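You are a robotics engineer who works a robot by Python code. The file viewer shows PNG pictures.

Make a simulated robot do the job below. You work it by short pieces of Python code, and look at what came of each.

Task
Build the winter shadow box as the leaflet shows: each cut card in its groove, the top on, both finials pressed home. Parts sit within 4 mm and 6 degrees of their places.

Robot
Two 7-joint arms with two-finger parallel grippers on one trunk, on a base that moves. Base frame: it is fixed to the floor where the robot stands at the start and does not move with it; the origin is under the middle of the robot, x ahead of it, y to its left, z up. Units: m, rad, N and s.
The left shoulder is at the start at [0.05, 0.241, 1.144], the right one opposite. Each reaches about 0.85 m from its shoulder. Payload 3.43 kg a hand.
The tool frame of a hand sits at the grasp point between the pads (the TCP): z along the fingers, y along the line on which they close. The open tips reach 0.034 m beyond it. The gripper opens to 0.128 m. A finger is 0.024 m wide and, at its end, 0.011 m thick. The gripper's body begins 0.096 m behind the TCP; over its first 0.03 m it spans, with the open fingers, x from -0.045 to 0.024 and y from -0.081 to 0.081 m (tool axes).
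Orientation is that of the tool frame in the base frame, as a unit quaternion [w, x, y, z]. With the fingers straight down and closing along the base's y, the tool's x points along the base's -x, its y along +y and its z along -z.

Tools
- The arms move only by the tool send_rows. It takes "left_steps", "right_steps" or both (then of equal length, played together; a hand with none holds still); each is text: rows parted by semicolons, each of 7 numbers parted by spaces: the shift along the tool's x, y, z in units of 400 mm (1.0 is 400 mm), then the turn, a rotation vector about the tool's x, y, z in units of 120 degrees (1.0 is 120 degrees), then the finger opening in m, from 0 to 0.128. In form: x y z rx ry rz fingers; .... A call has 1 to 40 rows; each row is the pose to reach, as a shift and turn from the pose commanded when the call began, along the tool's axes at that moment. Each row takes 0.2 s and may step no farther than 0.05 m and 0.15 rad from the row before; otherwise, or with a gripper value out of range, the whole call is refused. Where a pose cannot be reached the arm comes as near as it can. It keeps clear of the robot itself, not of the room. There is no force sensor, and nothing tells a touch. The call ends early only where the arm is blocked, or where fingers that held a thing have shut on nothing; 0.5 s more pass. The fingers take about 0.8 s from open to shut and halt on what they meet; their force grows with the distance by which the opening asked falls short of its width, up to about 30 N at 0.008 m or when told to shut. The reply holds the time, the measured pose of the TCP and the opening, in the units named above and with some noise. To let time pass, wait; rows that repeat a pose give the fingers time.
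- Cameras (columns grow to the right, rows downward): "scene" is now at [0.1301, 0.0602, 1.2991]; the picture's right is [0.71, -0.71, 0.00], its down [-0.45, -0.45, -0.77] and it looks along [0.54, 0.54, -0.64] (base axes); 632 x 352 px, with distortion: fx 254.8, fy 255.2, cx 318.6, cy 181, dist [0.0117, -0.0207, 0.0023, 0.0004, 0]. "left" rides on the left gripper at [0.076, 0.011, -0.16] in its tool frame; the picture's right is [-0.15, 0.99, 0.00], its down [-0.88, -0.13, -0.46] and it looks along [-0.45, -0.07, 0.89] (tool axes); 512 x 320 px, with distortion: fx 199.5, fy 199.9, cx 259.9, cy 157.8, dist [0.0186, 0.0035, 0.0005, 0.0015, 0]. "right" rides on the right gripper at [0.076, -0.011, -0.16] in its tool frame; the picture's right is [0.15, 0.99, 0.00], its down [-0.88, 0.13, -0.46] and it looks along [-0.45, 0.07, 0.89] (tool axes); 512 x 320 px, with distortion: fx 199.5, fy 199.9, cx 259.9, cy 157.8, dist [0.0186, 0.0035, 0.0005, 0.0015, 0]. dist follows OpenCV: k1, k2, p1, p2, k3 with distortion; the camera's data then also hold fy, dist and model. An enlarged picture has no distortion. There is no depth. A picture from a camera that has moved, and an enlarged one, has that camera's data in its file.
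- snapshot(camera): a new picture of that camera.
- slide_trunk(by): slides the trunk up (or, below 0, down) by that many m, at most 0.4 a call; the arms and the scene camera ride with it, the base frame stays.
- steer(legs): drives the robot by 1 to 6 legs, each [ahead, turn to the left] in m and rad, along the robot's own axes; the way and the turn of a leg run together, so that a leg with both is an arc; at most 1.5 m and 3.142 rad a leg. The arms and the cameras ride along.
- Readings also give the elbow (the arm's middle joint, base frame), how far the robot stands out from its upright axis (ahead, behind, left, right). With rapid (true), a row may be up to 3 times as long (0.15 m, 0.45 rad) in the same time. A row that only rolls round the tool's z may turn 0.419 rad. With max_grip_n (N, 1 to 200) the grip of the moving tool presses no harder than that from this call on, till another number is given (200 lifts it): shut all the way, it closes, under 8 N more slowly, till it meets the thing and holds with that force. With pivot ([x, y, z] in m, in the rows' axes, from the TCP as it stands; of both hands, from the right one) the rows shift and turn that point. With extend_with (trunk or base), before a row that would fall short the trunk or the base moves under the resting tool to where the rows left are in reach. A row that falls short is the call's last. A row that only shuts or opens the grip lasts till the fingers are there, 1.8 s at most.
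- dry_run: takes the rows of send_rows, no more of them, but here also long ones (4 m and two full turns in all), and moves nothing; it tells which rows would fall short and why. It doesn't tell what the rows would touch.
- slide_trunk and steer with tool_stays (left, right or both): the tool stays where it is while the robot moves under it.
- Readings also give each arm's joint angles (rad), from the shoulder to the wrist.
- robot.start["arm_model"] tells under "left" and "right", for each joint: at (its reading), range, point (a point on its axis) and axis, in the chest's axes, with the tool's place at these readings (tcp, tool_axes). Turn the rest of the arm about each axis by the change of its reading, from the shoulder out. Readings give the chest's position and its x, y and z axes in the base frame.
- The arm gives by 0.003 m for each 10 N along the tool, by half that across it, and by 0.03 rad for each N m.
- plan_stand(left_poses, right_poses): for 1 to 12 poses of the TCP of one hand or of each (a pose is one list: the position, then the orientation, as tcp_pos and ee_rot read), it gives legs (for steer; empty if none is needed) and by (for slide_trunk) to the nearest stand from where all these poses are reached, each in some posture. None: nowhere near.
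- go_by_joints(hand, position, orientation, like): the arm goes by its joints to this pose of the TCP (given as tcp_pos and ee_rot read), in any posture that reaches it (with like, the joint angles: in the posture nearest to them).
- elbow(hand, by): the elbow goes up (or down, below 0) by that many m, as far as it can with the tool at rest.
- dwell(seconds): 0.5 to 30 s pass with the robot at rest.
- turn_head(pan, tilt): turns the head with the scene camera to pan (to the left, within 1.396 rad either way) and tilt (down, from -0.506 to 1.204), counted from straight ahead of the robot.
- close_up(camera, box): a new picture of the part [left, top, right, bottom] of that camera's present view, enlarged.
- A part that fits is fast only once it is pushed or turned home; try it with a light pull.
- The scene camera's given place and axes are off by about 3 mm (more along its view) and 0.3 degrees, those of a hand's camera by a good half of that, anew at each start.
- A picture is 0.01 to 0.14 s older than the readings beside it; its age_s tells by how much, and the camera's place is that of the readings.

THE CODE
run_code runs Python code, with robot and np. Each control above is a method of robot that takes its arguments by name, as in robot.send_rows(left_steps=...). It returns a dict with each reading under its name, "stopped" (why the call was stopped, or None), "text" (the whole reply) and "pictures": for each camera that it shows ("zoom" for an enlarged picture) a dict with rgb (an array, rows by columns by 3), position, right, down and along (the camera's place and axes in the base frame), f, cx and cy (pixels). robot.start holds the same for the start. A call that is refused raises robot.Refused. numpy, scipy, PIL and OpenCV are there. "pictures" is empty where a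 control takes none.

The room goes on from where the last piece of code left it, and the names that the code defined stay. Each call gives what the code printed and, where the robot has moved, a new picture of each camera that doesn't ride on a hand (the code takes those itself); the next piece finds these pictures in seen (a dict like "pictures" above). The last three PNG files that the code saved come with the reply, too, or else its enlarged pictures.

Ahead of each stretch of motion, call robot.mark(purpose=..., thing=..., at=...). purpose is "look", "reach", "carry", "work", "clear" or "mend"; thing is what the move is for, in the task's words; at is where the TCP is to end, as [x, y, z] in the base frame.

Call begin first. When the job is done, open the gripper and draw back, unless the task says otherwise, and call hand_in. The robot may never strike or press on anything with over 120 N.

Request:
begin()

```text
The code runs in /workdir/runs/start0.
time: 0.0
left_tcp_pos: [0.3548, 0.4762, 1.1176]
left_ee_rot: [0.0, -0.001, 1.0, 0.0]
left_grip_width: 0.1279
left_joint angles: [0.079, 2.154, 0.08, 1.676, 2.168, -1.658, 0.133]
left_elbow: [0.0579, 0.4976, 1.3187]
right_tcp_pos: [0.367, 0.0572, 1.1132]
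right_ee_rot: [0.0, 0.0, 1.0, 0.0]
right_grip_width: 0.1281
right_joint angles: [1.815, -0.023, -1.173, 1.456, -1.354, 1.977, -1.571]
right_elbow: [0.3474, -0.2167, 1.2271]
trunk travel left (down, up): [-0.315, 0.086]
robot x, y, heading: [-0.0025, 0.0008, 0.005]
stands out: [0.418, 0.28, 0.564, 0.297]
chest position: [-0.0005, -0.0002, 1.1455]
chest axes: [[1.0, 0.0, 0.0], [0.0, 1.0, 0.0], [0.0, 0.0, 1.0]]
head pan, tilt: [0.787, 0.696]
at 0 s; pictures: scene
```

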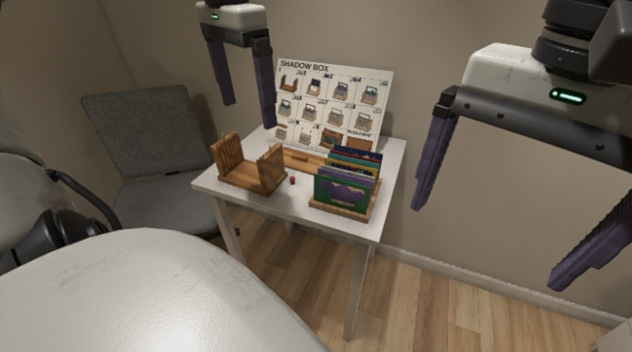

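```python
from PIL import Image
print(robot.start.keys())
print(robot.start['text'])
print(robot.start['arm_model'])
def save(p,name,s=1):
    im=Image.fromarray(p['rgb'] if isinstance(p,dict) else p)
    if s!=1: im=im.resize((int(im.width*s),int(im.height*s)),Image.LANCZOS)
    im.save(name)
r=robot.close_up(camera='scene',box=[265,50,400,160]); z1=r['pictures']['zoom']; print(r['text'], z1['rgb'].shape)
save(z1,'a.png')
r=robot.close_up(camera='scene',box=[195,115,315,215]); z2=r['pictures']['zoom']
save(z2,'b.png')
r=robot.close_up(camera='scene',box=[280,130,400,230]); z3=r['pictures']['zoom']
save(z3,'c.png')
print({k:v for k,v in z3.items() if k!='rgb'})
```

```text
dict_keys(['stopped', 'text', 'time', 'left_tcp_pos', 'left_ee_rot', 'left_grip_width', 'left_joint angles', 'left_elbow', 'right_tcp_pos', 'right_ee_rot', 'right_grip_width', 'right_joint angles', 'right_elbow', 'trunk travel left (down, up)', 'robot x, y, heading', 'stands out', 'chest position', 'chest axes', 'head pan, tilt', 'pictures', 'arm_model'])
time: 0.0
left_tcp_pos: [0.3548, 0.4762, 1.1176]
left_ee_rot: [0.0, -0.001, 1.0, 0.0]
left_grip_width: 0.1279
left_joint angles: [0.079, 2.154, 0.08, 1.676, 2.168, -1.658, 0.133]
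left_elbow: [0.0579, 0.4976, 1.3187]
right_tcp_pos: [0.367, 0.0572, 1.1132]
right_ee_rot: [0.0, 0.0, 1.0, 0.0]
right_grip_width: 0.1281
right_joint angles: [1.815, -0.023, -1.173, 1.456, -1.354, 1.977, -1.571]
right_elbow: [0.3474, -0.2167, 1.2271]
trunk travel left (down, up): [-0.315, 0.086]
robot x, y, heading: [-0.0025, 0.0008, 0.005]
stands out: [0.418, 0.28, 0.564, 0.297]
chest position: [-0.0005, -0.0002, 1.1455]
chest axes: [[1.0, 0.0, 0.0], [0.0, 1.0, 0.0], [0.0, 0.0, 1.0]]
head pan, tilt: [0.787, 0.696]
{'left': {'at': [0.07924, 2.15339, 0.07994, 1.67482, 2.16787, -1.65736, 0.13282], 'range': [[-1.15192, 2.96706], [-0.40143, 2.56563], [-2.56563, 2.56563], [0.03491, 2.51327], [-2.86234, 2.86234], [-2.00713, 2.00713], [-3.00197, 3.00197]], 'point': [[0.05, 0.1767, 0.0], [0.05, 0.2411, 0.0], [0.046, 0.3188, 0.051], [0.0563, 0.4991, 0.1729], [0.1523, 0.5031, 0.1925], [0.3537, 0.4766, 0.2104], [0.3538, 0.4766, 0.1554]], 'axis': [[0.0, -1.0, 0.0], [0.9969, 0.0, 0.0791], [0.0435, -0.8351, -0.5484], [0.1454, 0.5484, -0.8235], [-0.9876, 0.1303, -0.0876], [-0.1308, -0.9914, -0.0005], [-0.0011, -0.0004, 1.0]], 'slides': [False, False, False, False, False, False, False], 'tcp': [0.354, 0.4766, -0.0256], 'tool_axes': [[-1.0, -0.0017, -0.0011], [-0.0017, 1.0, 0.0004], [0.0011, 0.0004, -1.0]]}, 'right': {'at': [1.81444, -0.02199, -1.17269, 1.45543, -1.35472, 1.97798, -1.5701], 'range': [[-1.15192, 2.96706], [-0.40143, 2.56563], [-2.56563, 2.56563], [0.03491, 2.51327], [-2.86234, 2.86234], [-2.00713, 2.00713], [-3.00197, 3.00197]], 'point': [[0.05, -0.1768, 0.0], [0.05, -0.2412, 0.0], [0.1402, -0.2391, 0.0224], [0.3485, -0.2159, 0.0822], [0.368, -0.1295, 0.1242], [0.3678, 0.0578, 0.2051], [0.3678, 0.0578, 0.1501]], 'axis': [[0.0, -1.0, 0.0], [0.2412, 0.0, -0.9705], [0.9702, 0.0219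, 0.2412], [-0.2141, -0.3875, 0.8966], [-0.0007, 0.918, 0.3966], [-1.0, -0.0008, 0.0], [0.0, 0.0007, -1.0]], 'slides': [False, False, False, False, False, False, False], 'tcp': [0.3678, 0.058, -0.0309], 'tool_axes': [[-1.0, -0.0001, 0.0], [-0.0001, 1.0, 0.0007], [0.0, 0.0007, -1.0]]}}
3.19 times; it has an f, cx and cy of its own (351, 632, 3)
{'position': array([0.1301, 0.0602, 1.2991]), 'right': array([ 0.7081, -0.7061,  0.    ]), 'down': array([-0.4532, -0.4545, -0.7668]), 'along': array([ 0.5415,  0.543 , -0.6418]), 'f': 895.9, 'cx': 240.8, 'cy': 179.2, 'age_s': 0.045}
at 0 s; pictures: a.png, b.png, c.png
```

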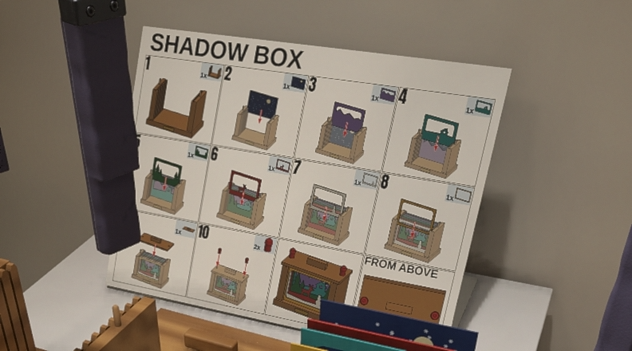

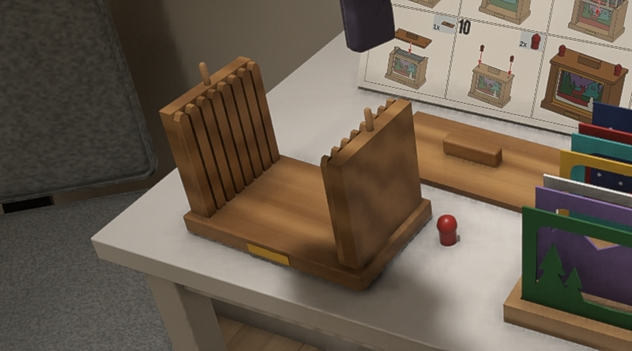

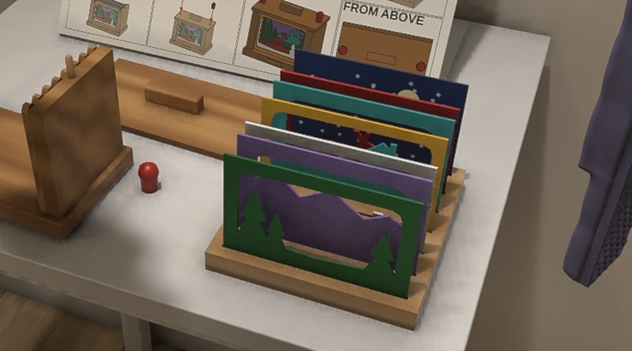

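```python
def cu(cam,box,name,s=2):
    r=robot.close_up(camera=cam,box=box); z=r['pictures']['zoom']; save(z,name,s); return z
a=cu('scene',[275,62,345,102],'a.png')
b=cu('scene',[325,70,395,112],'b.png')
c=cu('scene',[270,92,340,132],'c.png')
```

```text
at 0 s; pictures: a.png, b.png, c.png
```

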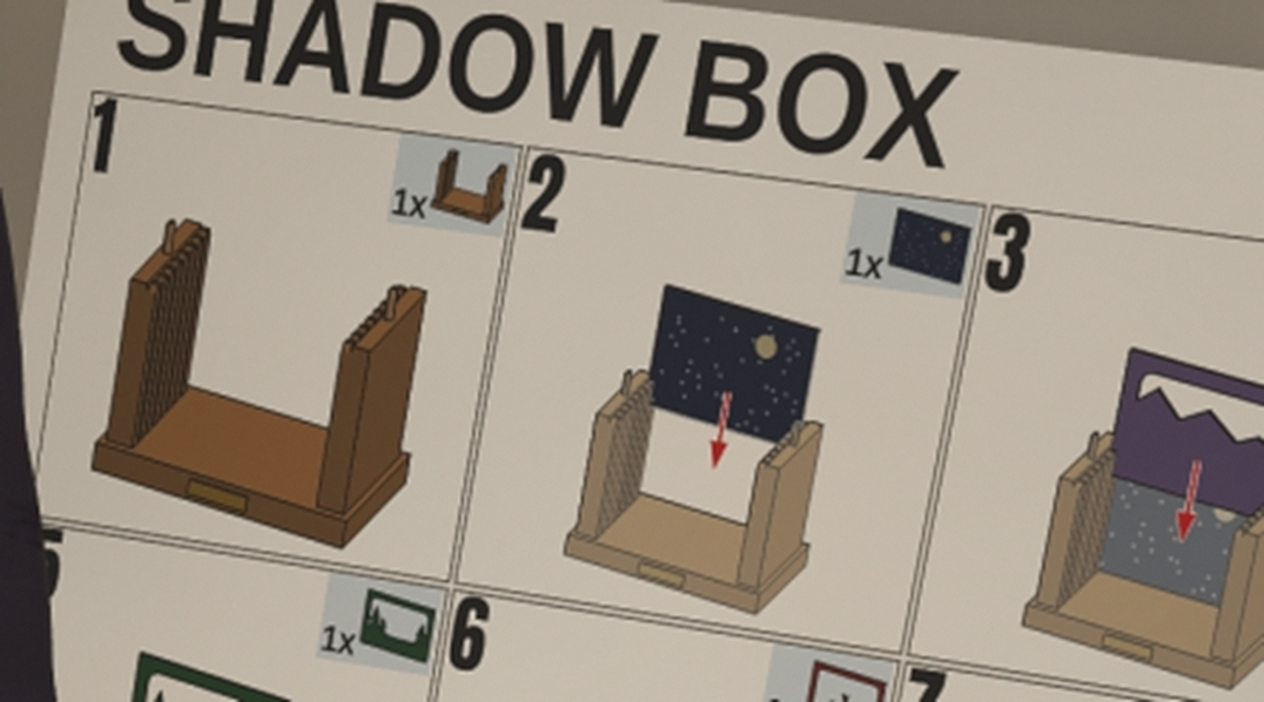

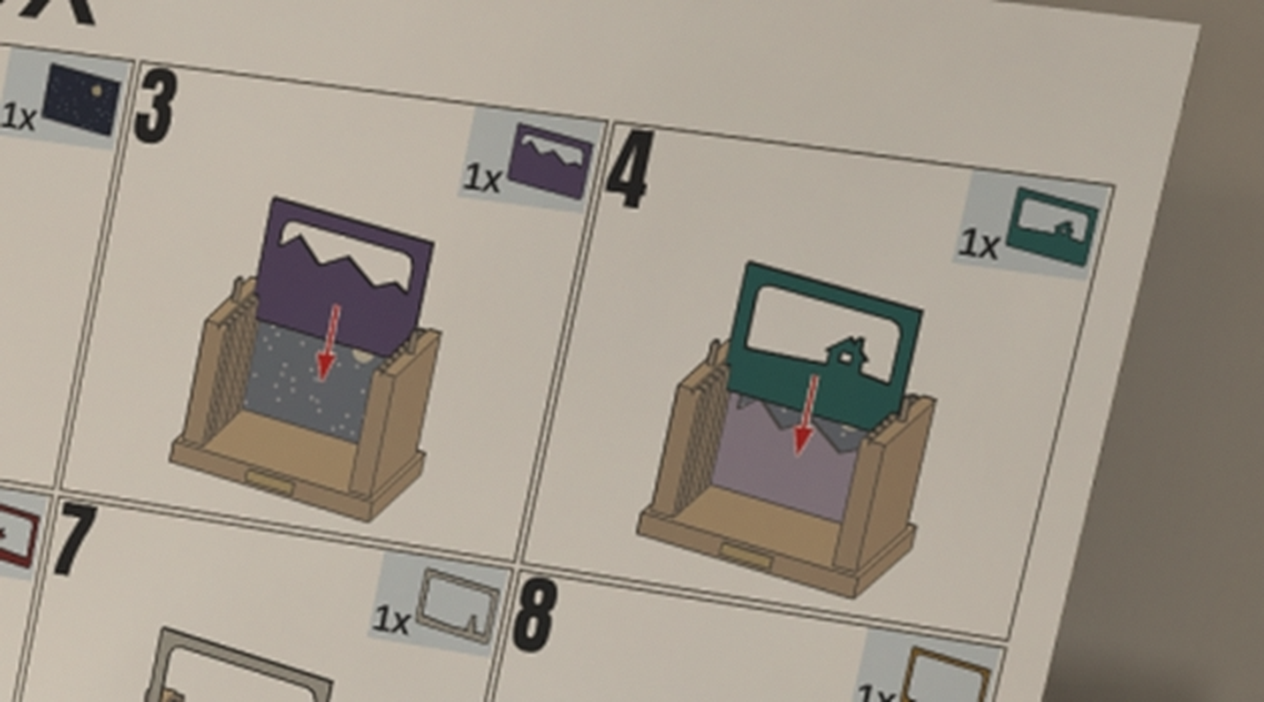

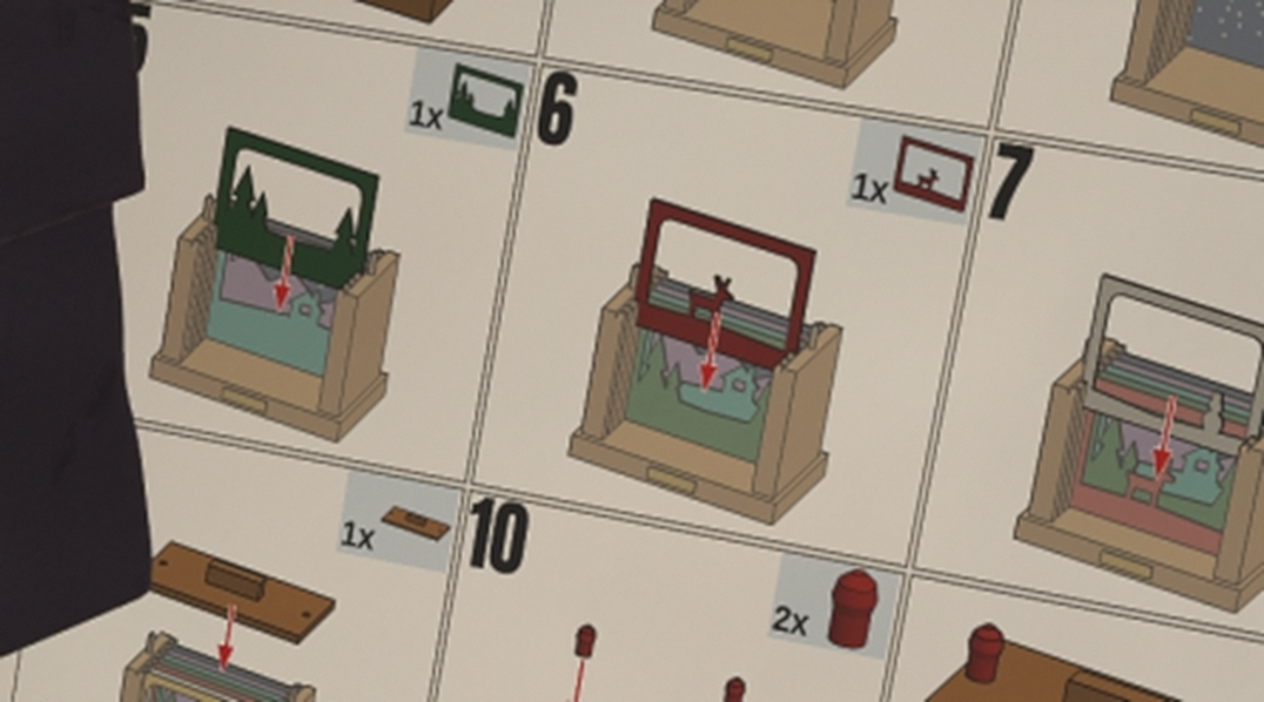

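```python
a=cu('scene',[320,100,390,140],'a.png')
b=cu('scene',[265,115,335,155],'b.png')
c=cu('scene',[312,120,382,160],'c.png')
```

```text
at 0 s; pictures: a.png, b.png, c.png
```

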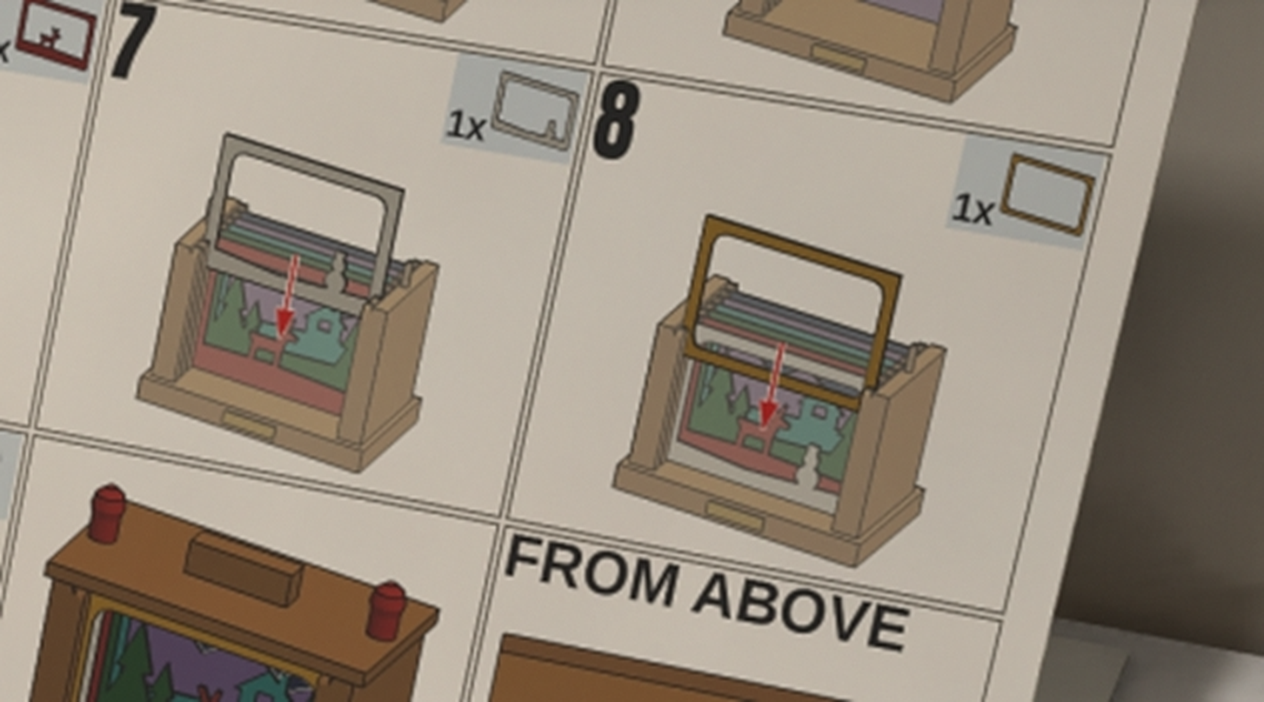

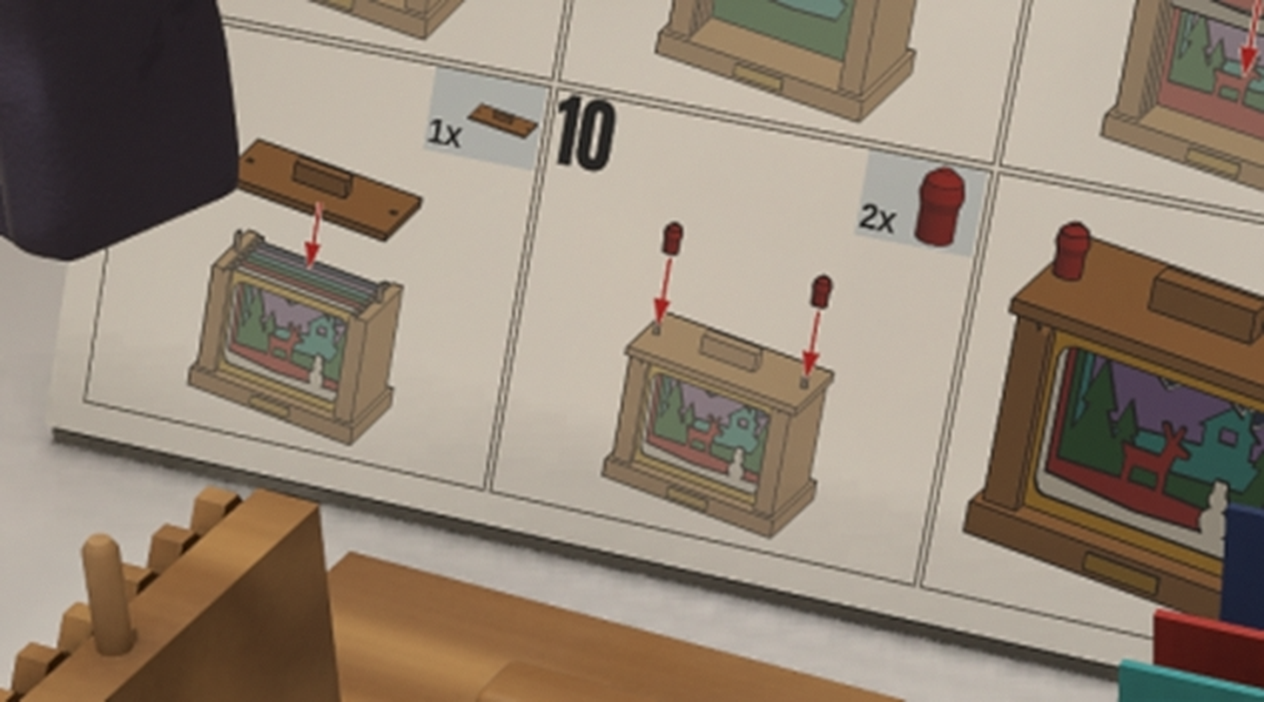

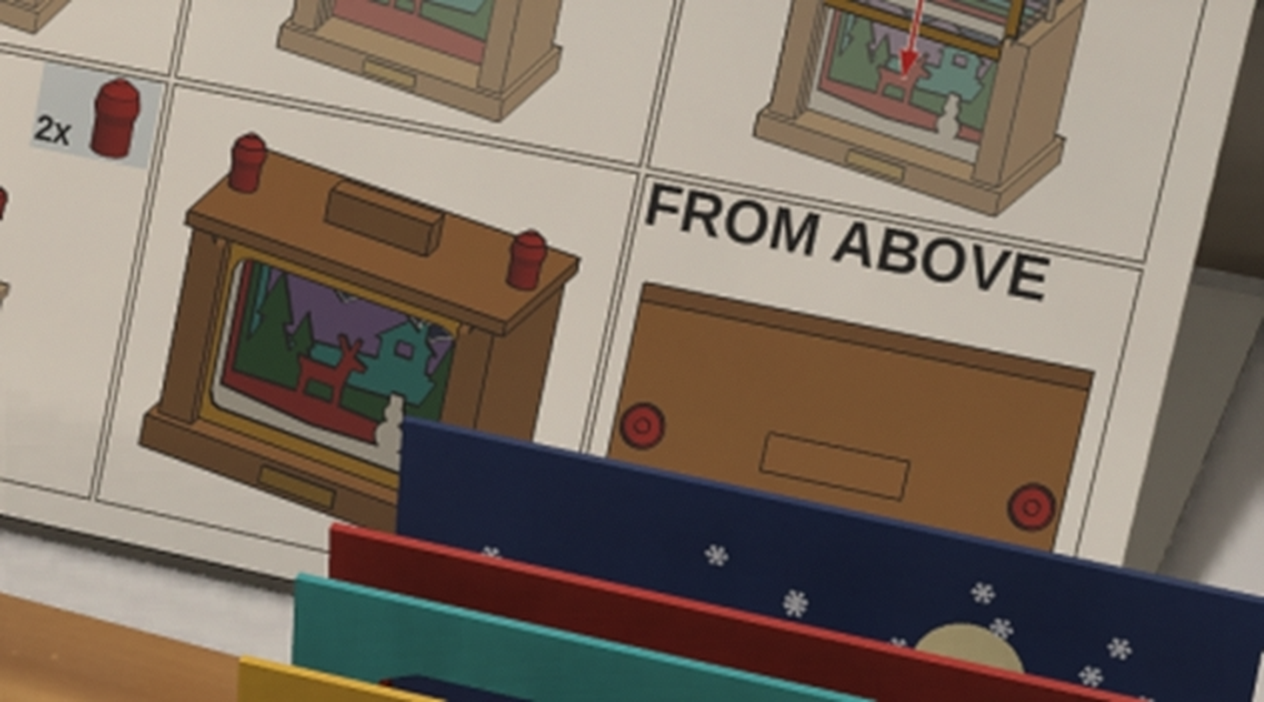

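```python
L0=robot.snapshot(camera='left')['pictures']['left']; save(L0,'a.png',2)
R0=robot.snapshot(camera='right')['pictures']['right']; save(R0,'b.png',2)
S0=robot.snapshot(camera='scene')['pictures']['scene']; save(S0,'c.png',2)
for p in (L0,R0,S0): print({k:v for k,v in p.items() if k!='rgb'})
```

```text
{'position': array([0.278 , 0.4872, 1.2785]), 'right': array([0.1441, 0.9896, 0.0018]), 'down': array([ 0.8799, -0.129 ,  0.4574]), 'along': array([ 0.4528, -0.0642, -0.8893]), 'f': 199.5, 'cx': 259.9, 'cy': 157.8, 'fy': 199.9, 'dist': array([0.0186, 0.0035, 0.0005, 0.0015, 0.    ]), 'model': 'radial', 'age_s': 0.026}
{'position': array([0.292 , 0.0459, 1.2724]), 'right': array([-1.463e-01,  9.892e-01,  5.000e-04]), 'down': array([0.8801, 0.13  , 0.4565]), 'along': array([ 0.4516,  0.0673, -0.8897]), 'f': 199.5, 'cx': 259.9, 'cy': 157.8, 'fy': 199.9, 'dist': array([0.0186, 0.0035, 0.0005, 0.0015, 0.    ]), 'model': 'radial', 'age_s': 0.015}
{'position': array([0.1301, 0.0602, 1.2991]), 'right': array([ 0.7081, -0.7061,  0.    ]), 'down': array([-0.4532, -0.4545, -0.7668]), 'along': array([ 0.5415,  0.543 , -0.6418]), 'f': 254.8, 'cx': 318.6, 'cy': 181.0, 'fy': 255.2, 'dist': array([ 0.0117, -0.0207,  0.0023,  0.0004,  0.    ]), 'model': 'radial', 'age_s': 0.045}
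at 0 s; pictures: a.png, b.png, c.png
```

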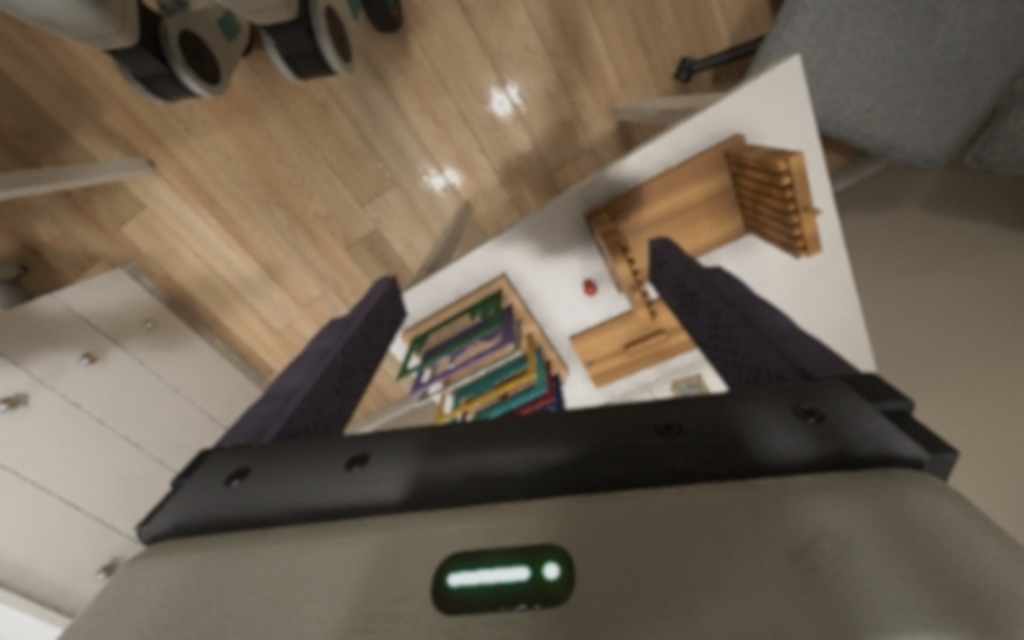

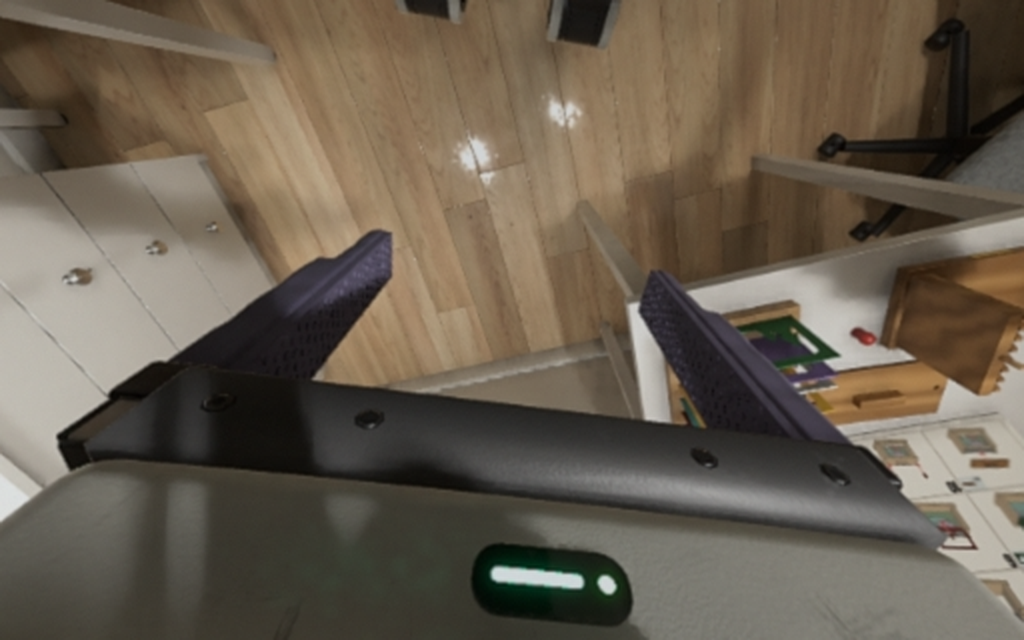

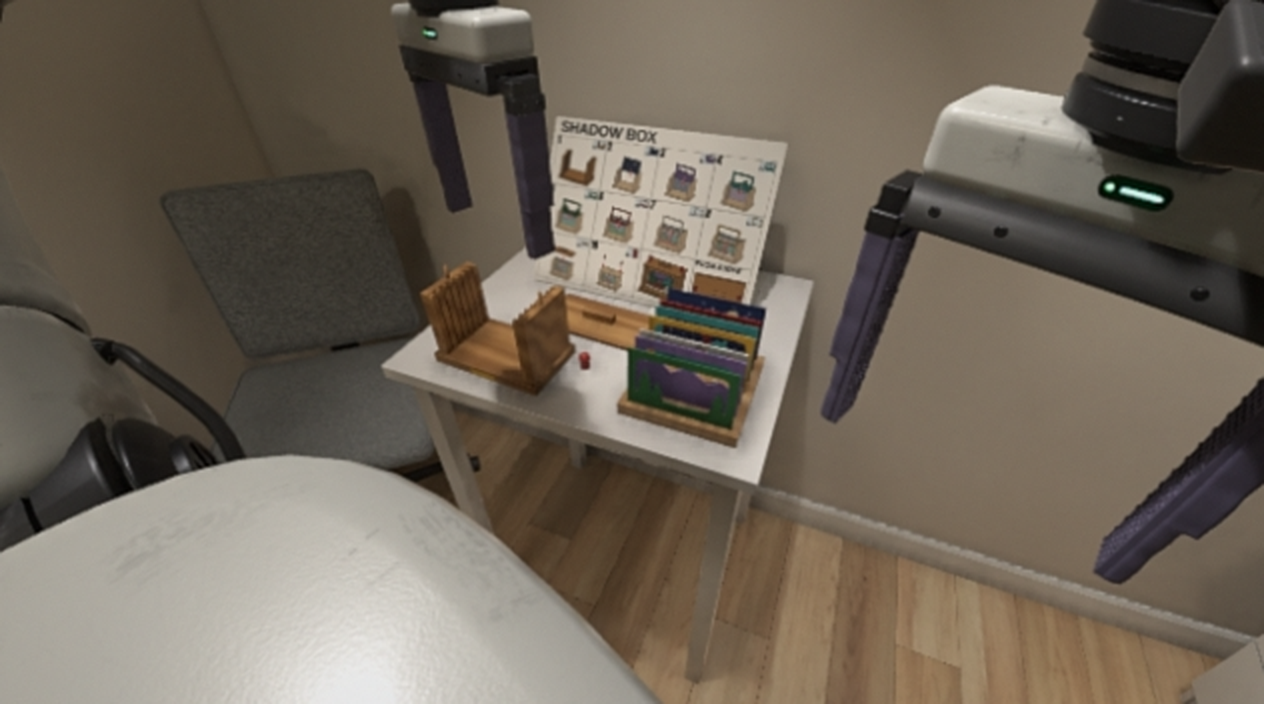

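```python
La=cu('left',[280,50,430,170],'a.png',2.4)
Lb=cu('left',[190,120,340,220],'b.png',2.4)
Ra=cu('right',[340,105,512,225],'c.png',2.4)
for p in (La,Lb,Ra): print(p['rgb'].shape,{k:v for k,v in p.items() if k!='rgb'})
```

```text
(320, 512, 3) {'position': array([0.278 , 0.4872, 1.2785]), 'right': array([0.1441, 0.9896, 0.0018]), 'down': array([ 0.8799, -0.129 ,  0.4574]), 'along': array([ 0.4528, -0.0642, -0.8893]), 'f': 535.5, 'cx': 5.2, 'cy': 287.2, 'age_s': 0.026}
(320, 512, 3) {'position': array([0.278 , 0.4872, 1.2785]), 'right': array([0.1441, 0.9896, 0.0018]), 'down': array([ 0.8799, -0.129 ,  0.4574]), 'along': array([ 0.4528, -0.0642, -0.8893]), 'f': 640.5, 'cx': 240.1, 'cy': 121.0, 'age_s': 0.026}
(320, 512, 3) {'position': array([0.292 , 0.0459, 1.2724]), 'right': array([-1.463e-01,  9.892e-01,  5.000e-04]), 'down': array([0.8801, 0.13  , 0.4565]), 'along': array([ 0.4516,  0.0673, -0.8897]), 'f': 536.6, 'cx': -176.8, 'cy': 140.9, 'age_s': 0.015}
at 0 s; pictures: a.png, b.png, c.png
```

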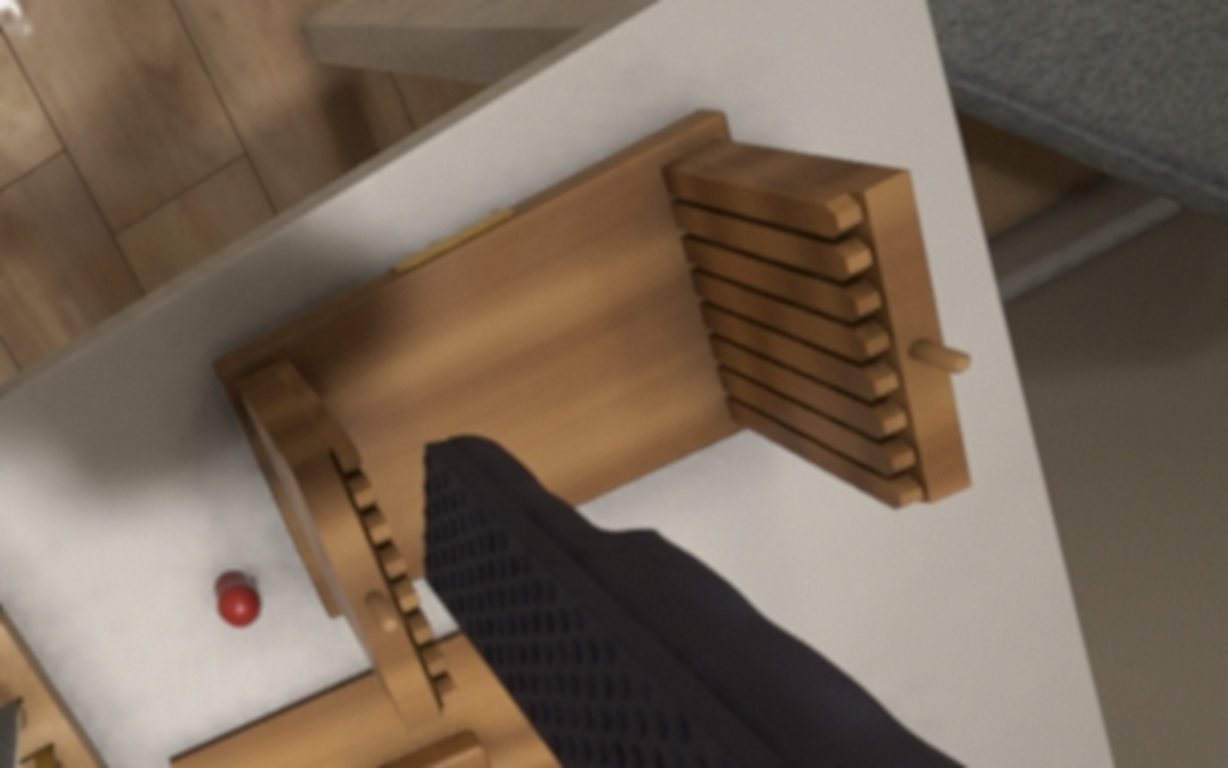

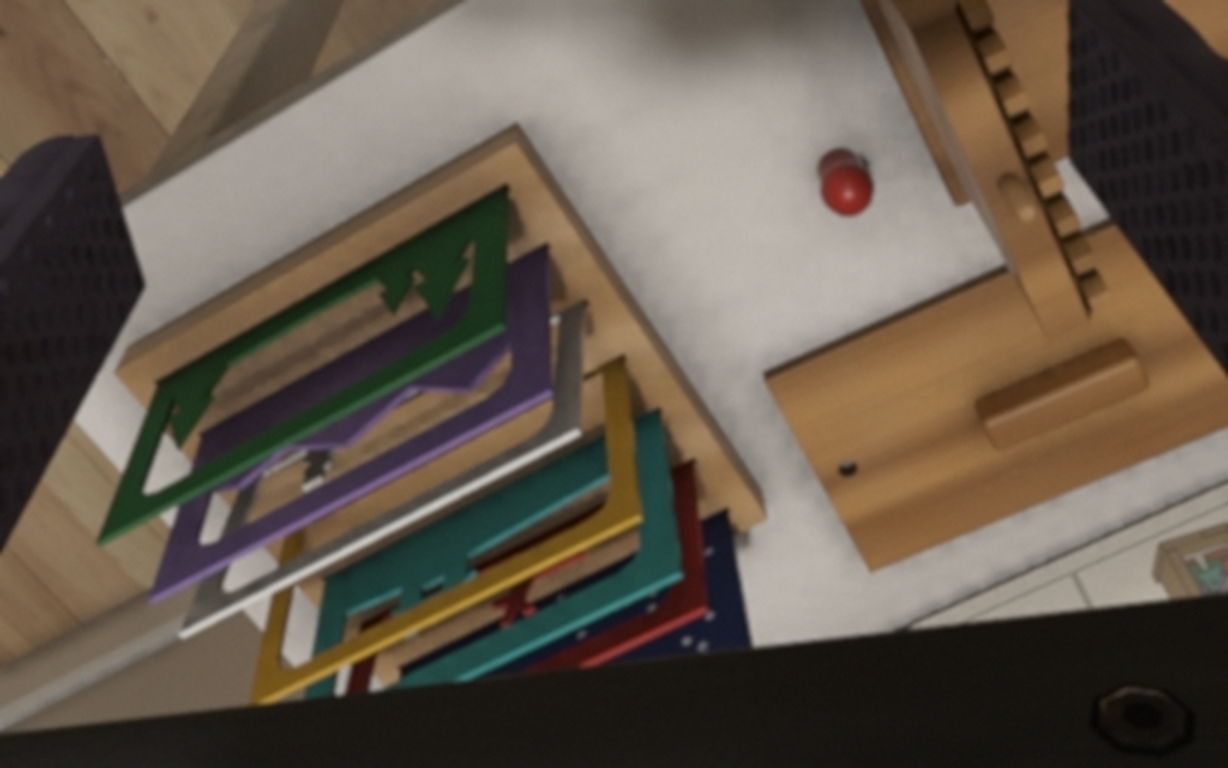

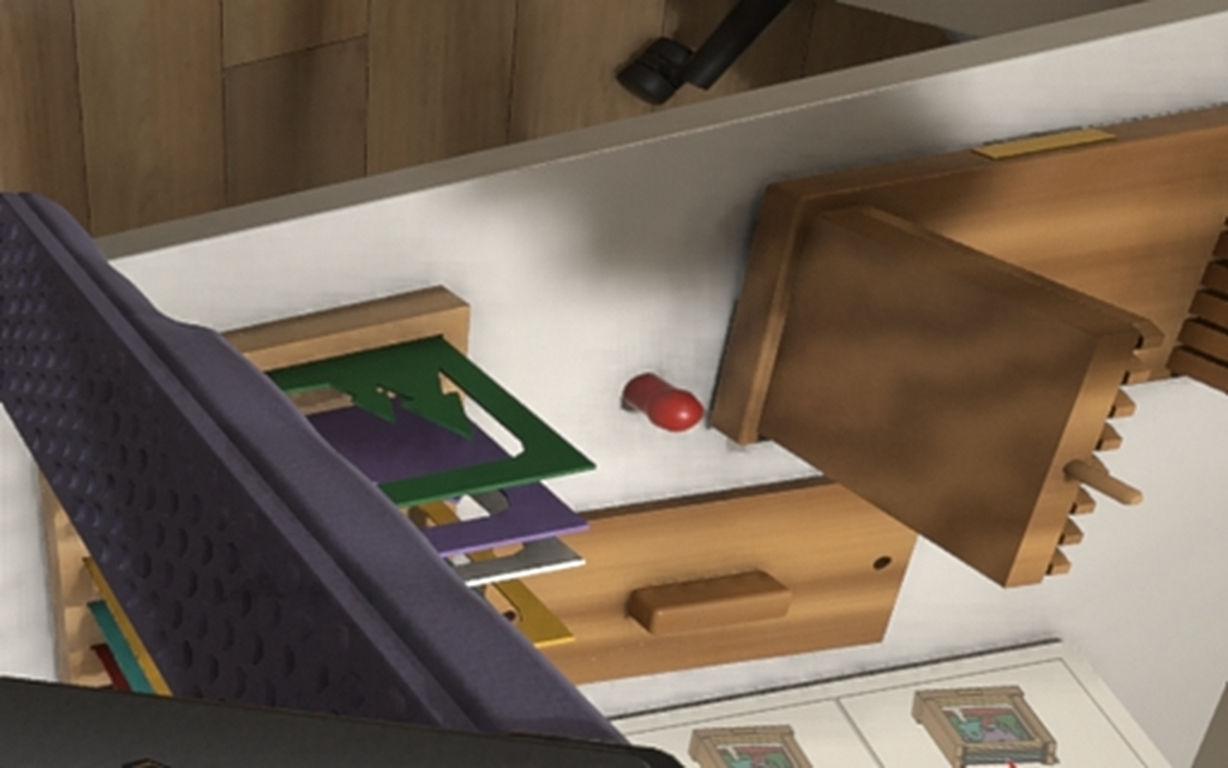

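```python
import cv2
np.set_printoptions(precision=4,suppress=True,linewidth=160)
def ray(p,u,v,s=1):
    u=(u+0.5)/s-0.5; v=(v+0.5)/s-0.5
    if 'dist' in p:
        K=np.array([[p['f'],0,p['cx']],[0,p['fy'],p['cy']],[0,0,1]])
        x,y=cv2.undistortPoints(np.array([[[u,v]]],float),K,np.array(p['dist']))[0,0]
    else:
        x=(u-p['cx'])/p['f']; y=(v-p['cy'])/p['f']
    d=x*p['right']+y*p['down']+p['along']
    return np.array(p['position']),d/np.linalg.norm(d)
def proj(p,X,s=1):
    X=np.atleast_2d(X)-p['position']
    c=np.stack([X@p['right'],X@p['down'],X@p['along']],1)
    if 'dist' in p:
        K=np.array([[p['f'],0,p['cx']],[0,p['fy'],p['cy']],[0,0,1]])
        uv=cv2.projectPoints(c,np.zeros(3),np.zeros(3),K,np.array(p['dist']))[0][:,0]
    else:
        uv=c[:,:2]/c[:,2:]*p['f']+[p['cx'],p['cy']]
    return (uv+0.5)*s-0.5
def tri(*rs):
    A=np.zeros((3,3));b=np.zeros(3)
    for o,d in rs:
        M=np.eye(3)-np.outer(d,d);A+=M;b+=M@o
    X=np.linalg.solve(A,b)
    return X,np.array([np.linalg.norm(np.cross(X-o,d)) for o,d in rs])
def onz(r,z):
    o,d=r; return o+d*(z-o[2])/d[2]
print('finial ball',tri(ray(z2,447,223),ray(La,239,605,2.4),ray(Ra,677,411,2.4)))
print('peg R tip',tri(ray(z2,367,109),ray(La,388,622,2.4),ray(Ra,1137,497,2.4)))
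print('peg L tip',tri(ray(z2,203,63),ray(La,964,362,2.4)))
print('green TL',tri(ray(z3,224,154),ray(Lb,503,328,2.4),ray(Ra,594,466,2.4)))
print('green TR',tri(ray(z3,423,204),ray(Lb,99,543,2.4)))
print('yellow TL',tri(ray(z3,262,97),ray(Lb,640,519,2.4),ray(Ra,574,638,2.4)))
print('rack FL top',tri(ray(z3,205,253),ray(Lb,518,141,2.4),ray(Ra,469,306,2.4)))
print('rack FL bottom',tri(ray(z3,206,268),ray(Lb,516,124,2.4),ray(Ra,443,286,2.4)))
print('lid BL',tri(ray(z3,118,59),ray(Ra,884,641,2.4)))
```

```text
finial ball (array([0.4981, 0.5477, 0.8013]), array([0.0031, 0.0021, 0.001 ]))
peg R tip (array([0.4514, 0.5752, 0.9278]), array([0.0028, 0.0014, 0.0015]))
peg L tip (array([0.3982, 0.7322, 0.9261]), array([0.0029, 0.0029]))
green TL (array([0.4848, 0.4358, 0.8903]), array([0.0018, 0.0007, 0.0013]))
green TR (array([0.5433, 0.2988, 0.8897]), array([0.0016, 0.0016]))
yellow TL (array([0.5571, 0.4666, 0.8906]), array([0.0016, 0.0009, 0.0007]))
rack FL top (array([0.4655, 0.4402, 0.7981]), array([0.0027, 0.0017, 0.001 ]))
rack FL bottom (array([0.4649, 0.439 , 0.7821]), array([0.0028, 0.0014, 0.0016]))
lid BL (array([0.6001, 0.7122, 0.7986]), array([0.0008, 0.0008]))
at 0 s; pictures: none, as the robot has not moved
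```

```python
zt=0.777
for n,(u,v) in dict(FL=(384,367),FR=(756,484),BR=(813,281)).items(): print(n,onz(ray(S0,u,v,2),zt))
print('FL',tri(ray(S0,384,367,2),ray(L0,800,55,2)))
print('FL',tri(ray(z2,92,240),ray(L0,800,55,2)))
for n,(u,v) in dict(legFR=(696,680),legBL=(578,468),wall1=(757,505),wall2=(1230,660),cab=(1190,704)).items(): print(n,onz(ray(S0,u,v,2),0))
for n,(u,v) in dict(legFR=(582,203),legFL=(755,165),chairwheel=(830,147),chairwheel2=(940,37),otherleg=(272,57),cab=(205,157)).items(): print(n,onz(ray(R0,u,v,2),0))
def ortho(p,O,ex,ey,w,h,res):
    # image col along ex, row along ey
    uu,vv=np.meshgrid((np.arange(int(w/res))+.5)*res,(np.arange(int(h/res))+.5)*res)
    X=O+uu.reshape(-1,1)*ex+vv.reshape(-1,1)*ey
    uv=proj(p,X).astype(np.float32)
    return cv2.remap(p['rgb'],uv[:,0].reshape(uu.shape),uv[:,1].reshape(uu.shape),cv2.INTER_CUBIC)
ims=[ortho(p,np.array([0.95,1.0,zt+.01]),np.array([0,-1,0]),np.array([-1,0,0]),0.8,0.7,0.0015) for p in (S0,L0,R0)]
save(np.hstack(ims),'a.png')
```

```text
FL [0.2796 0.7775 0.777 ]
FR [0.5091 0.2324 0.777 ]
BR [0.9922 0.4353 0.777 ]
FL (array([0.2766, 0.7821, 0.7755]), array([0.004, 0.004]))
FL (array([0.2757, 0.783 , 0.7749]), array([0.003, 0.003]))
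legFR [0.5279 0.2716 0.    ]
legBL [0.7231 0.9239 0.    ]
wall1 [1.0124 0.4427 0.    ]
wall2 [ 1.4548 -0.6342  0.    ]
cab [ 1.2668 -0.5681  0.    ]
legFR [0.5176 0.2746 0.    ]
legFL [0.3369 0.7582 0.    ]
chairwheel [0.2615 0.9496 0.    ]
chairwheel2 [-0.0155  1.0885  0.    ]
otherleg [ 0.2692 -0.6258  0.    ]
cab [ 0.5537 -0.8537  0.    ]
at 0 s; pictures: a.png
```

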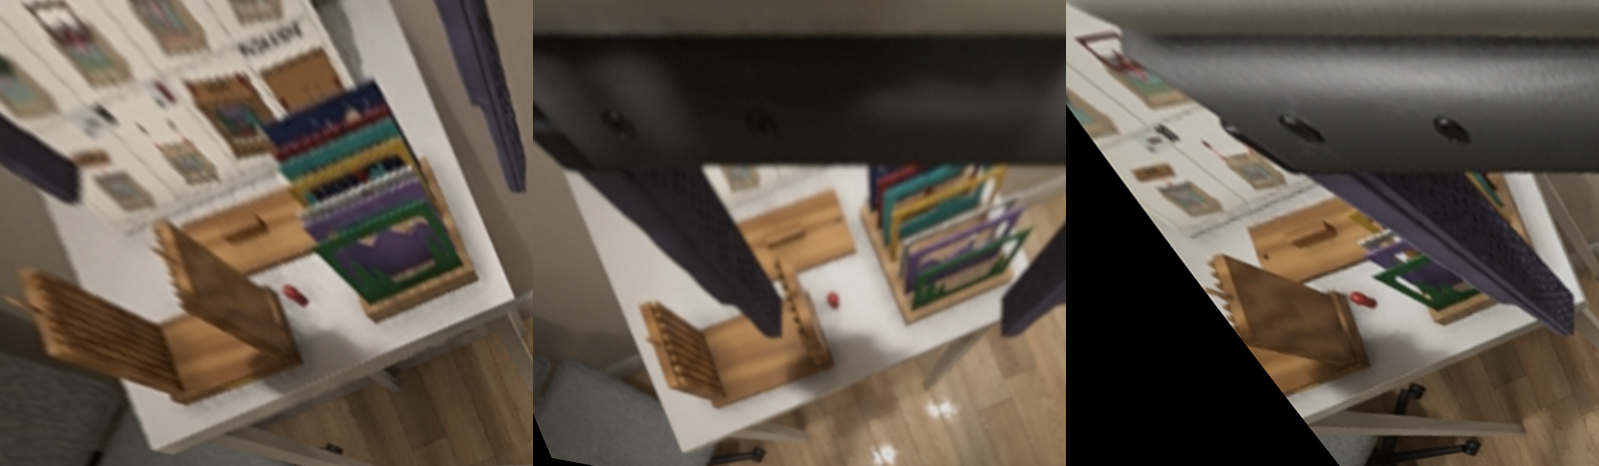

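```python
from scipy.spatial.transform import Rotation as Rot
from scipy.optimize import least_squares
TH=0.40; O=np.array([0.393,0.5065,0]); A=np.array([np.cos(TH),np.sin(TH),0]); Lf=np.array([-np.sin(TH),np.cos(TH),0]); UP=np.array([0,0,1.])
def T(X): X=np.array(X)-O; return np.array([X@A,X@Lf,X[...,2]]).T
def W(a,l,z): return O+a*A+l*Lf+z*UP
print('seat',[T(onz(ray(L0,u,v,2),0.47)) for u,v in [(783,0),(748,75),(850,150),(945,165)]])
print('seat S',[T(onz(ray(S0,u,v,2),0.47)) for u,v in [(435,455),(380,470),(245,372),(215,425)]])
print('back',[T(onz(ray(S0,u,v,2),0.9)) for u,v in [(165,195),(370,172)]])
for z in (0.05,0.1,0.15):
  print('wheels',[onz(ray(R0,u,v,2),z) for u,v in [(430,18),(580,45)]],[onz(ray(L0,u,v,2),z) for u,v in [(180,98),(320,78),(385,30)]])
AM=robot.start['arm_model']
def fk(h,q):
    m=AM[h]; R=np.eye(3); t=np.zeros(3); pts=[]
    for i in range(7):
        p=np.array(m['point'][i]); ax=np.array(m['axis'][i]); ax=ax/np.linalg.norm(ax)
        pts.append(R@p+t)
        Ri=Rot.from_rotvec(ax*(q[i]-m['at'][i])).as_matrix()
        t=t+R@(p-Ri@p); R=R@Ri
    return R@np.array(m['tcp'])+t, R@np.array(m['tool_axes']).T, np.array(pts)
def Rdown(yaw):  # tool y along heading yaw
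    y=np.array([np.cos(yaw),np.sin(yaw),0]); z=-UP; return np.stack([np.cross(y,z),y,z],1)
def quat(R): q=Rot.from_matrix(R).as_quat(); return [float(q[3]),float(q[0]),float(q[1]),float(q[2])]
def q2R(q): return Rot.from_quat([q[1],q[2],q[3],q[0]]).as_matrix()
keys=[(0.214,-0.175,0.915),(0.214,-0.175,1.04),(0.057,-0.175,0.915),(0.057,-0.175,1.04),(0.125,0.123,1.05),(0.05,0.123,1.05),(0.125,0.123,0.94),(0.22,0.02,0.82),(0.19,0.17,0.82),(0.087,0.21,0.98),(0.11,0.0,0.82)]
for h,yaw in (('right',TH),('left',TH+np.pi)):
    ps=[list(map(float,W(*k)))+quat(Rdown(yaw)) for k in keys]
    print(h,robot.plan_stand(**{h+'_poses':ps})['text'])
```

```text
seat [array([-0.0243,  0.4634,  0.47  ]), array([0.0475, 0.3886, 0.47  ]), array([0.2637, 0.5123, 0.47  ]), array([0.3823, 0.6524, 0.47  ])]
seat S [array([0.0657, 0.3431, 0.47  ]), array([-0.0075,  0.4207,  0.47  ]), array([0.1016, 0.9566, 0.47  ]), array([-0.0497,  0.8538,  0.47  ])]
back [array([0.1584, 0.974 , 0.9   ]), array([0.4106, 0.6671, 0.9   ])]
wheels [array([ 0.1276, -0.2042,  0.05  ]), array([0.1271, 0.1745, 0.05  ])] [array([ 0.127, -0.405,  0.05 ]), array([ 0.1319, -0.0219,  0.05  ]), array([0.0566, 0.1778, 0.05  ])]
wheels [array([ 0.1344, -0.194 ,  0.1   ]), array([0.1338, 0.1692, 0.1   ])] [array([ 0.1332, -0.3686,  0.1   ]), array([ 0.1379, -0.0012,  0.1   ]), array([0.0656, 0.1904, 0.1   ])]
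wheels [array([ 0.1411, -0.1837,  0.15  ]), array([0.1405, 0.164 , 0.15  ])] [array([ 0.1393, -0.3323,  0.15  ]), array([0.1438, 0.0195, 0.15  ]), array([0.0746, 0.203 , 0.15  ])]
right legs: [[0.0, 1.429], [0.5303, 0.0], [0.0, -0.906]]
by: 0.0
left legs: [[0.0, 0.785], [0.2121, 0.0], [0.0, -0.785]]
by: 0.0
at 0 s; pictures: scene
```

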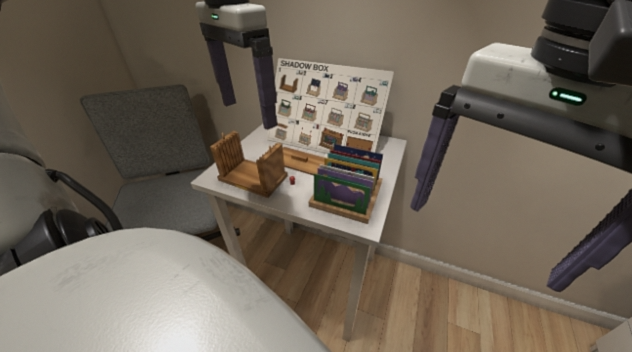

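```python
def ik(h,P,R,q0,w=0.01):
    rg=np.array(AM[h]['range'])
    def f(q):
        p,Rq,pts=fk(h,q)
        return np.r_[(p-P)*5,Rot.from_matrix(R.T@Rq).as_rotvec(),w*(q-q0)]
    s=least_squares(f,np.clip(q0,rg[:,0]+.06,rg[:,1]-.06),bounds=(rg[:,0]+.05,rg[:,1]-.05))
    return s.x,np.linalg.norm(s.fun[:3])/5,np.linalg.norm(s.fun[3:6])
for (a,l,hd,cz) in [(-0.30,0.12,0.5,1.1455),(-0.28,0.10,0.5,1.1455)]:
    C=W(a,l,cz); Rc=Rot.from_euler('z',hd).as_matrix()
    q=np.array(AM['right']['at']); print(a,l,hd,C)
    for k in keys:
        q,e1,e2=ik('right',Rc.T@(W(*k)-C),Rc.T@Rdown(TH),q)
        print(k,q.round(2),round(e1,4),round(e2,4),'elbow',T(C+Rc@fk('right',q)[2][3]))
# leaflet top
print('leaflet BL',T(tri(ray(z1,107,287),ray(Ra,1060,640,2.4))[0]))
for z in (1.0,1.05,1.1): print(T(onz(ray(z1,142,27),z)),T(onz(ray(z1,512,68),z)))
print('wall',T(np.array([1.0124,0.4427,0])))
o,d=ray(S0,265,170,2); t=(0.55-T(o)[0])/(d@A); print('corner',T(o+t*d))
```

```text
-0.3 0.12 0.5 [0.07   0.5002 1.1455]
(0.214, -0.175, 0.915) [ 1.41  1.03 -1.34  1.65 -1.65  1.67 -0.87] 0.0 0.0002 elbow [-0.027  -0.3523  1.122 ]
(0.214, -0.175, 1.04) [ 1.64  0.97 -1.25  1.55 -1.53  1.95 -0.87] 0.0 0.0 elbow [-0.0122 -0.3393  1.1654]
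(0.057, -0.175, 0.915) [ 1.43  1.42 -1.4   2.29 -1.57  1.61 -0.6 ] 0.0 0.0001 elbow [-0.1298 -0.4103  1.1394]
(0.057, -0.175, 1.04) [ 1.69  1.33 -1.22  2.18 -1.26  1.93 -0.56] 0.0 0.0 elbow [-0.1063 -0.401   1.1636]
(0.125, 0.123, 1.05) [ 1.77  0.32 -1.37  1.63 -1.36  1.82 -0.11] 0.0 0.0001 elbow [ 0.0742 -0.163   1.2084]
(0.05, 0.123, 1.05) [ 1.79  0.33 -1.34  1.89 -1.27  1.79  0.14] 0.0 0.0 elbow [ 0.0719 -0.1683  1.2151]
(0.125, 0.123, 0.94) [ 1.61  0.35 -1.52  1.73 -1.53  1.63 -0.09] 0.0 0.0 elbow [ 0.0787 -0.1735  1.1577]
(0.22, 0.02, 0.82) [ 1.43  0.54 -1.65  1.5  -1.68  1.41 -0.5 ] 0.0 0.0001 elbow [ 0.0597 -0.2296  1.105 ]
(0.19, 0.17, 0.82) [ 1.42  0.14 -1.64  1.29 -1.69  1.44 -0.31] 0.0 0.0001 elbow [ 0.0806 -0.107   1.0973]
(0.087, 0.21, 0.98) [ 1.68  0.08 -1.47  1.59 -1.46  1.68  0.05] 0.0 0.0 elbow [ 0.0813 -0.0885  1.1812]
(0.11, 0.0, 0.82) [ 1.43  0.74 -1.7   1.99 -1.76  1.41 -0.2 ] 0.0 0.0001 elbow [ 0.0312 -0.2852  1.1091]
-0.28 0.1 0.5 [0.0962 0.4896 1.1455]
(0.214, -0.175, 0.915) [ 1.4   1.04 -1.34  1.75 -1.64  1.67 -0.78] 0.0 0.0002 elbow [-0.0093 -0.3741  1.1213]
(0.214, -0.175, 1.04) [ 1.64  0.98 -1.24  1.66 -1.5   1.95 -0.77] 0.0 0.0 elbow [ 0.006  -0.3612  1.1643]
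(0.057, -0.175, 0.915) [ 1.42  1.4  -1.39  2.37 -1.56  1.61 -0.5 ] 0.0 0.0001 elbow [-0.1043 -0.4284  1.1381]
(0.057, -0.175, 1.04) [ 1.7   1.31 -1.19  2.26 -1.21  1.93 -0.45] 0.0 0.0 elbow [-0.0804 -0.4184  1.1652]
(0.125, 0.123, 1.05) [ 1.78  0.26 -1.37  1.65 -1.34  1.8  -0.03] 0.0 0.0001 elbow [ 0.0955 -0.167   1.2124]
(0.05, 0.123, 1.05) [ 1.8   0.26 -1.34  1.89 -1.26  1.77  0.21] 0.0 0.0 elbow [ 0.0936 -0.1671  1.2205]
(0.125, 0.123, 0.94) [ 1.62  0.3  -1.53  1.75 -1.51  1.62 -0.01] 0.0 0.0 elbow [ 0.1013 -0.1763  1.1616]
(0.22, 0.02, 0.82) [ 1.44  0.52 -1.67  1.56 -1.68  1.41 -0.41] 0.0 0.0001 elbow [ 0.0828 -0.2425  1.1077]
(0.19, 0.17, 0.82) [ 1.43  0.09 -1.66  1.31 -1.68  1.43 -0.24] 0.0 0.0001 elbow [ 0.1003 -0.1137  1.0993]
(0.087, 0.21, 0.98) [ 1.69  0.01 -1.47  1.58 -1.45  1.67  0.11] 0.0 0.0 elbow [ 0.0986 -0.0887  1.1842]
(0.11, 0.0, 0.82) [ 1.44  0.69 -1.73  2.03 -1.77  1.4  -0.1 ] 0.0 0.0001 elbow [ 0.0599 -0.2914  1.1103]
leaflet BL [0.2987 0.1967 0.7922]
[0.6098 0.2978 1.    ] [ 0.6185 -0.1939  1.    ]
[0.4383 0.1964 1.05  ] [ 0.4456 -0.2131  1.05  ]
[0.2668 0.095  1.1   ] [ 0.2727 -0.2323  1.1   ]
wall [ 0.5457 -0.3     0.    ]
corner [0.55   1.2471 0.7859]
at 0 s; pictures: none, as the robot has not moved
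```

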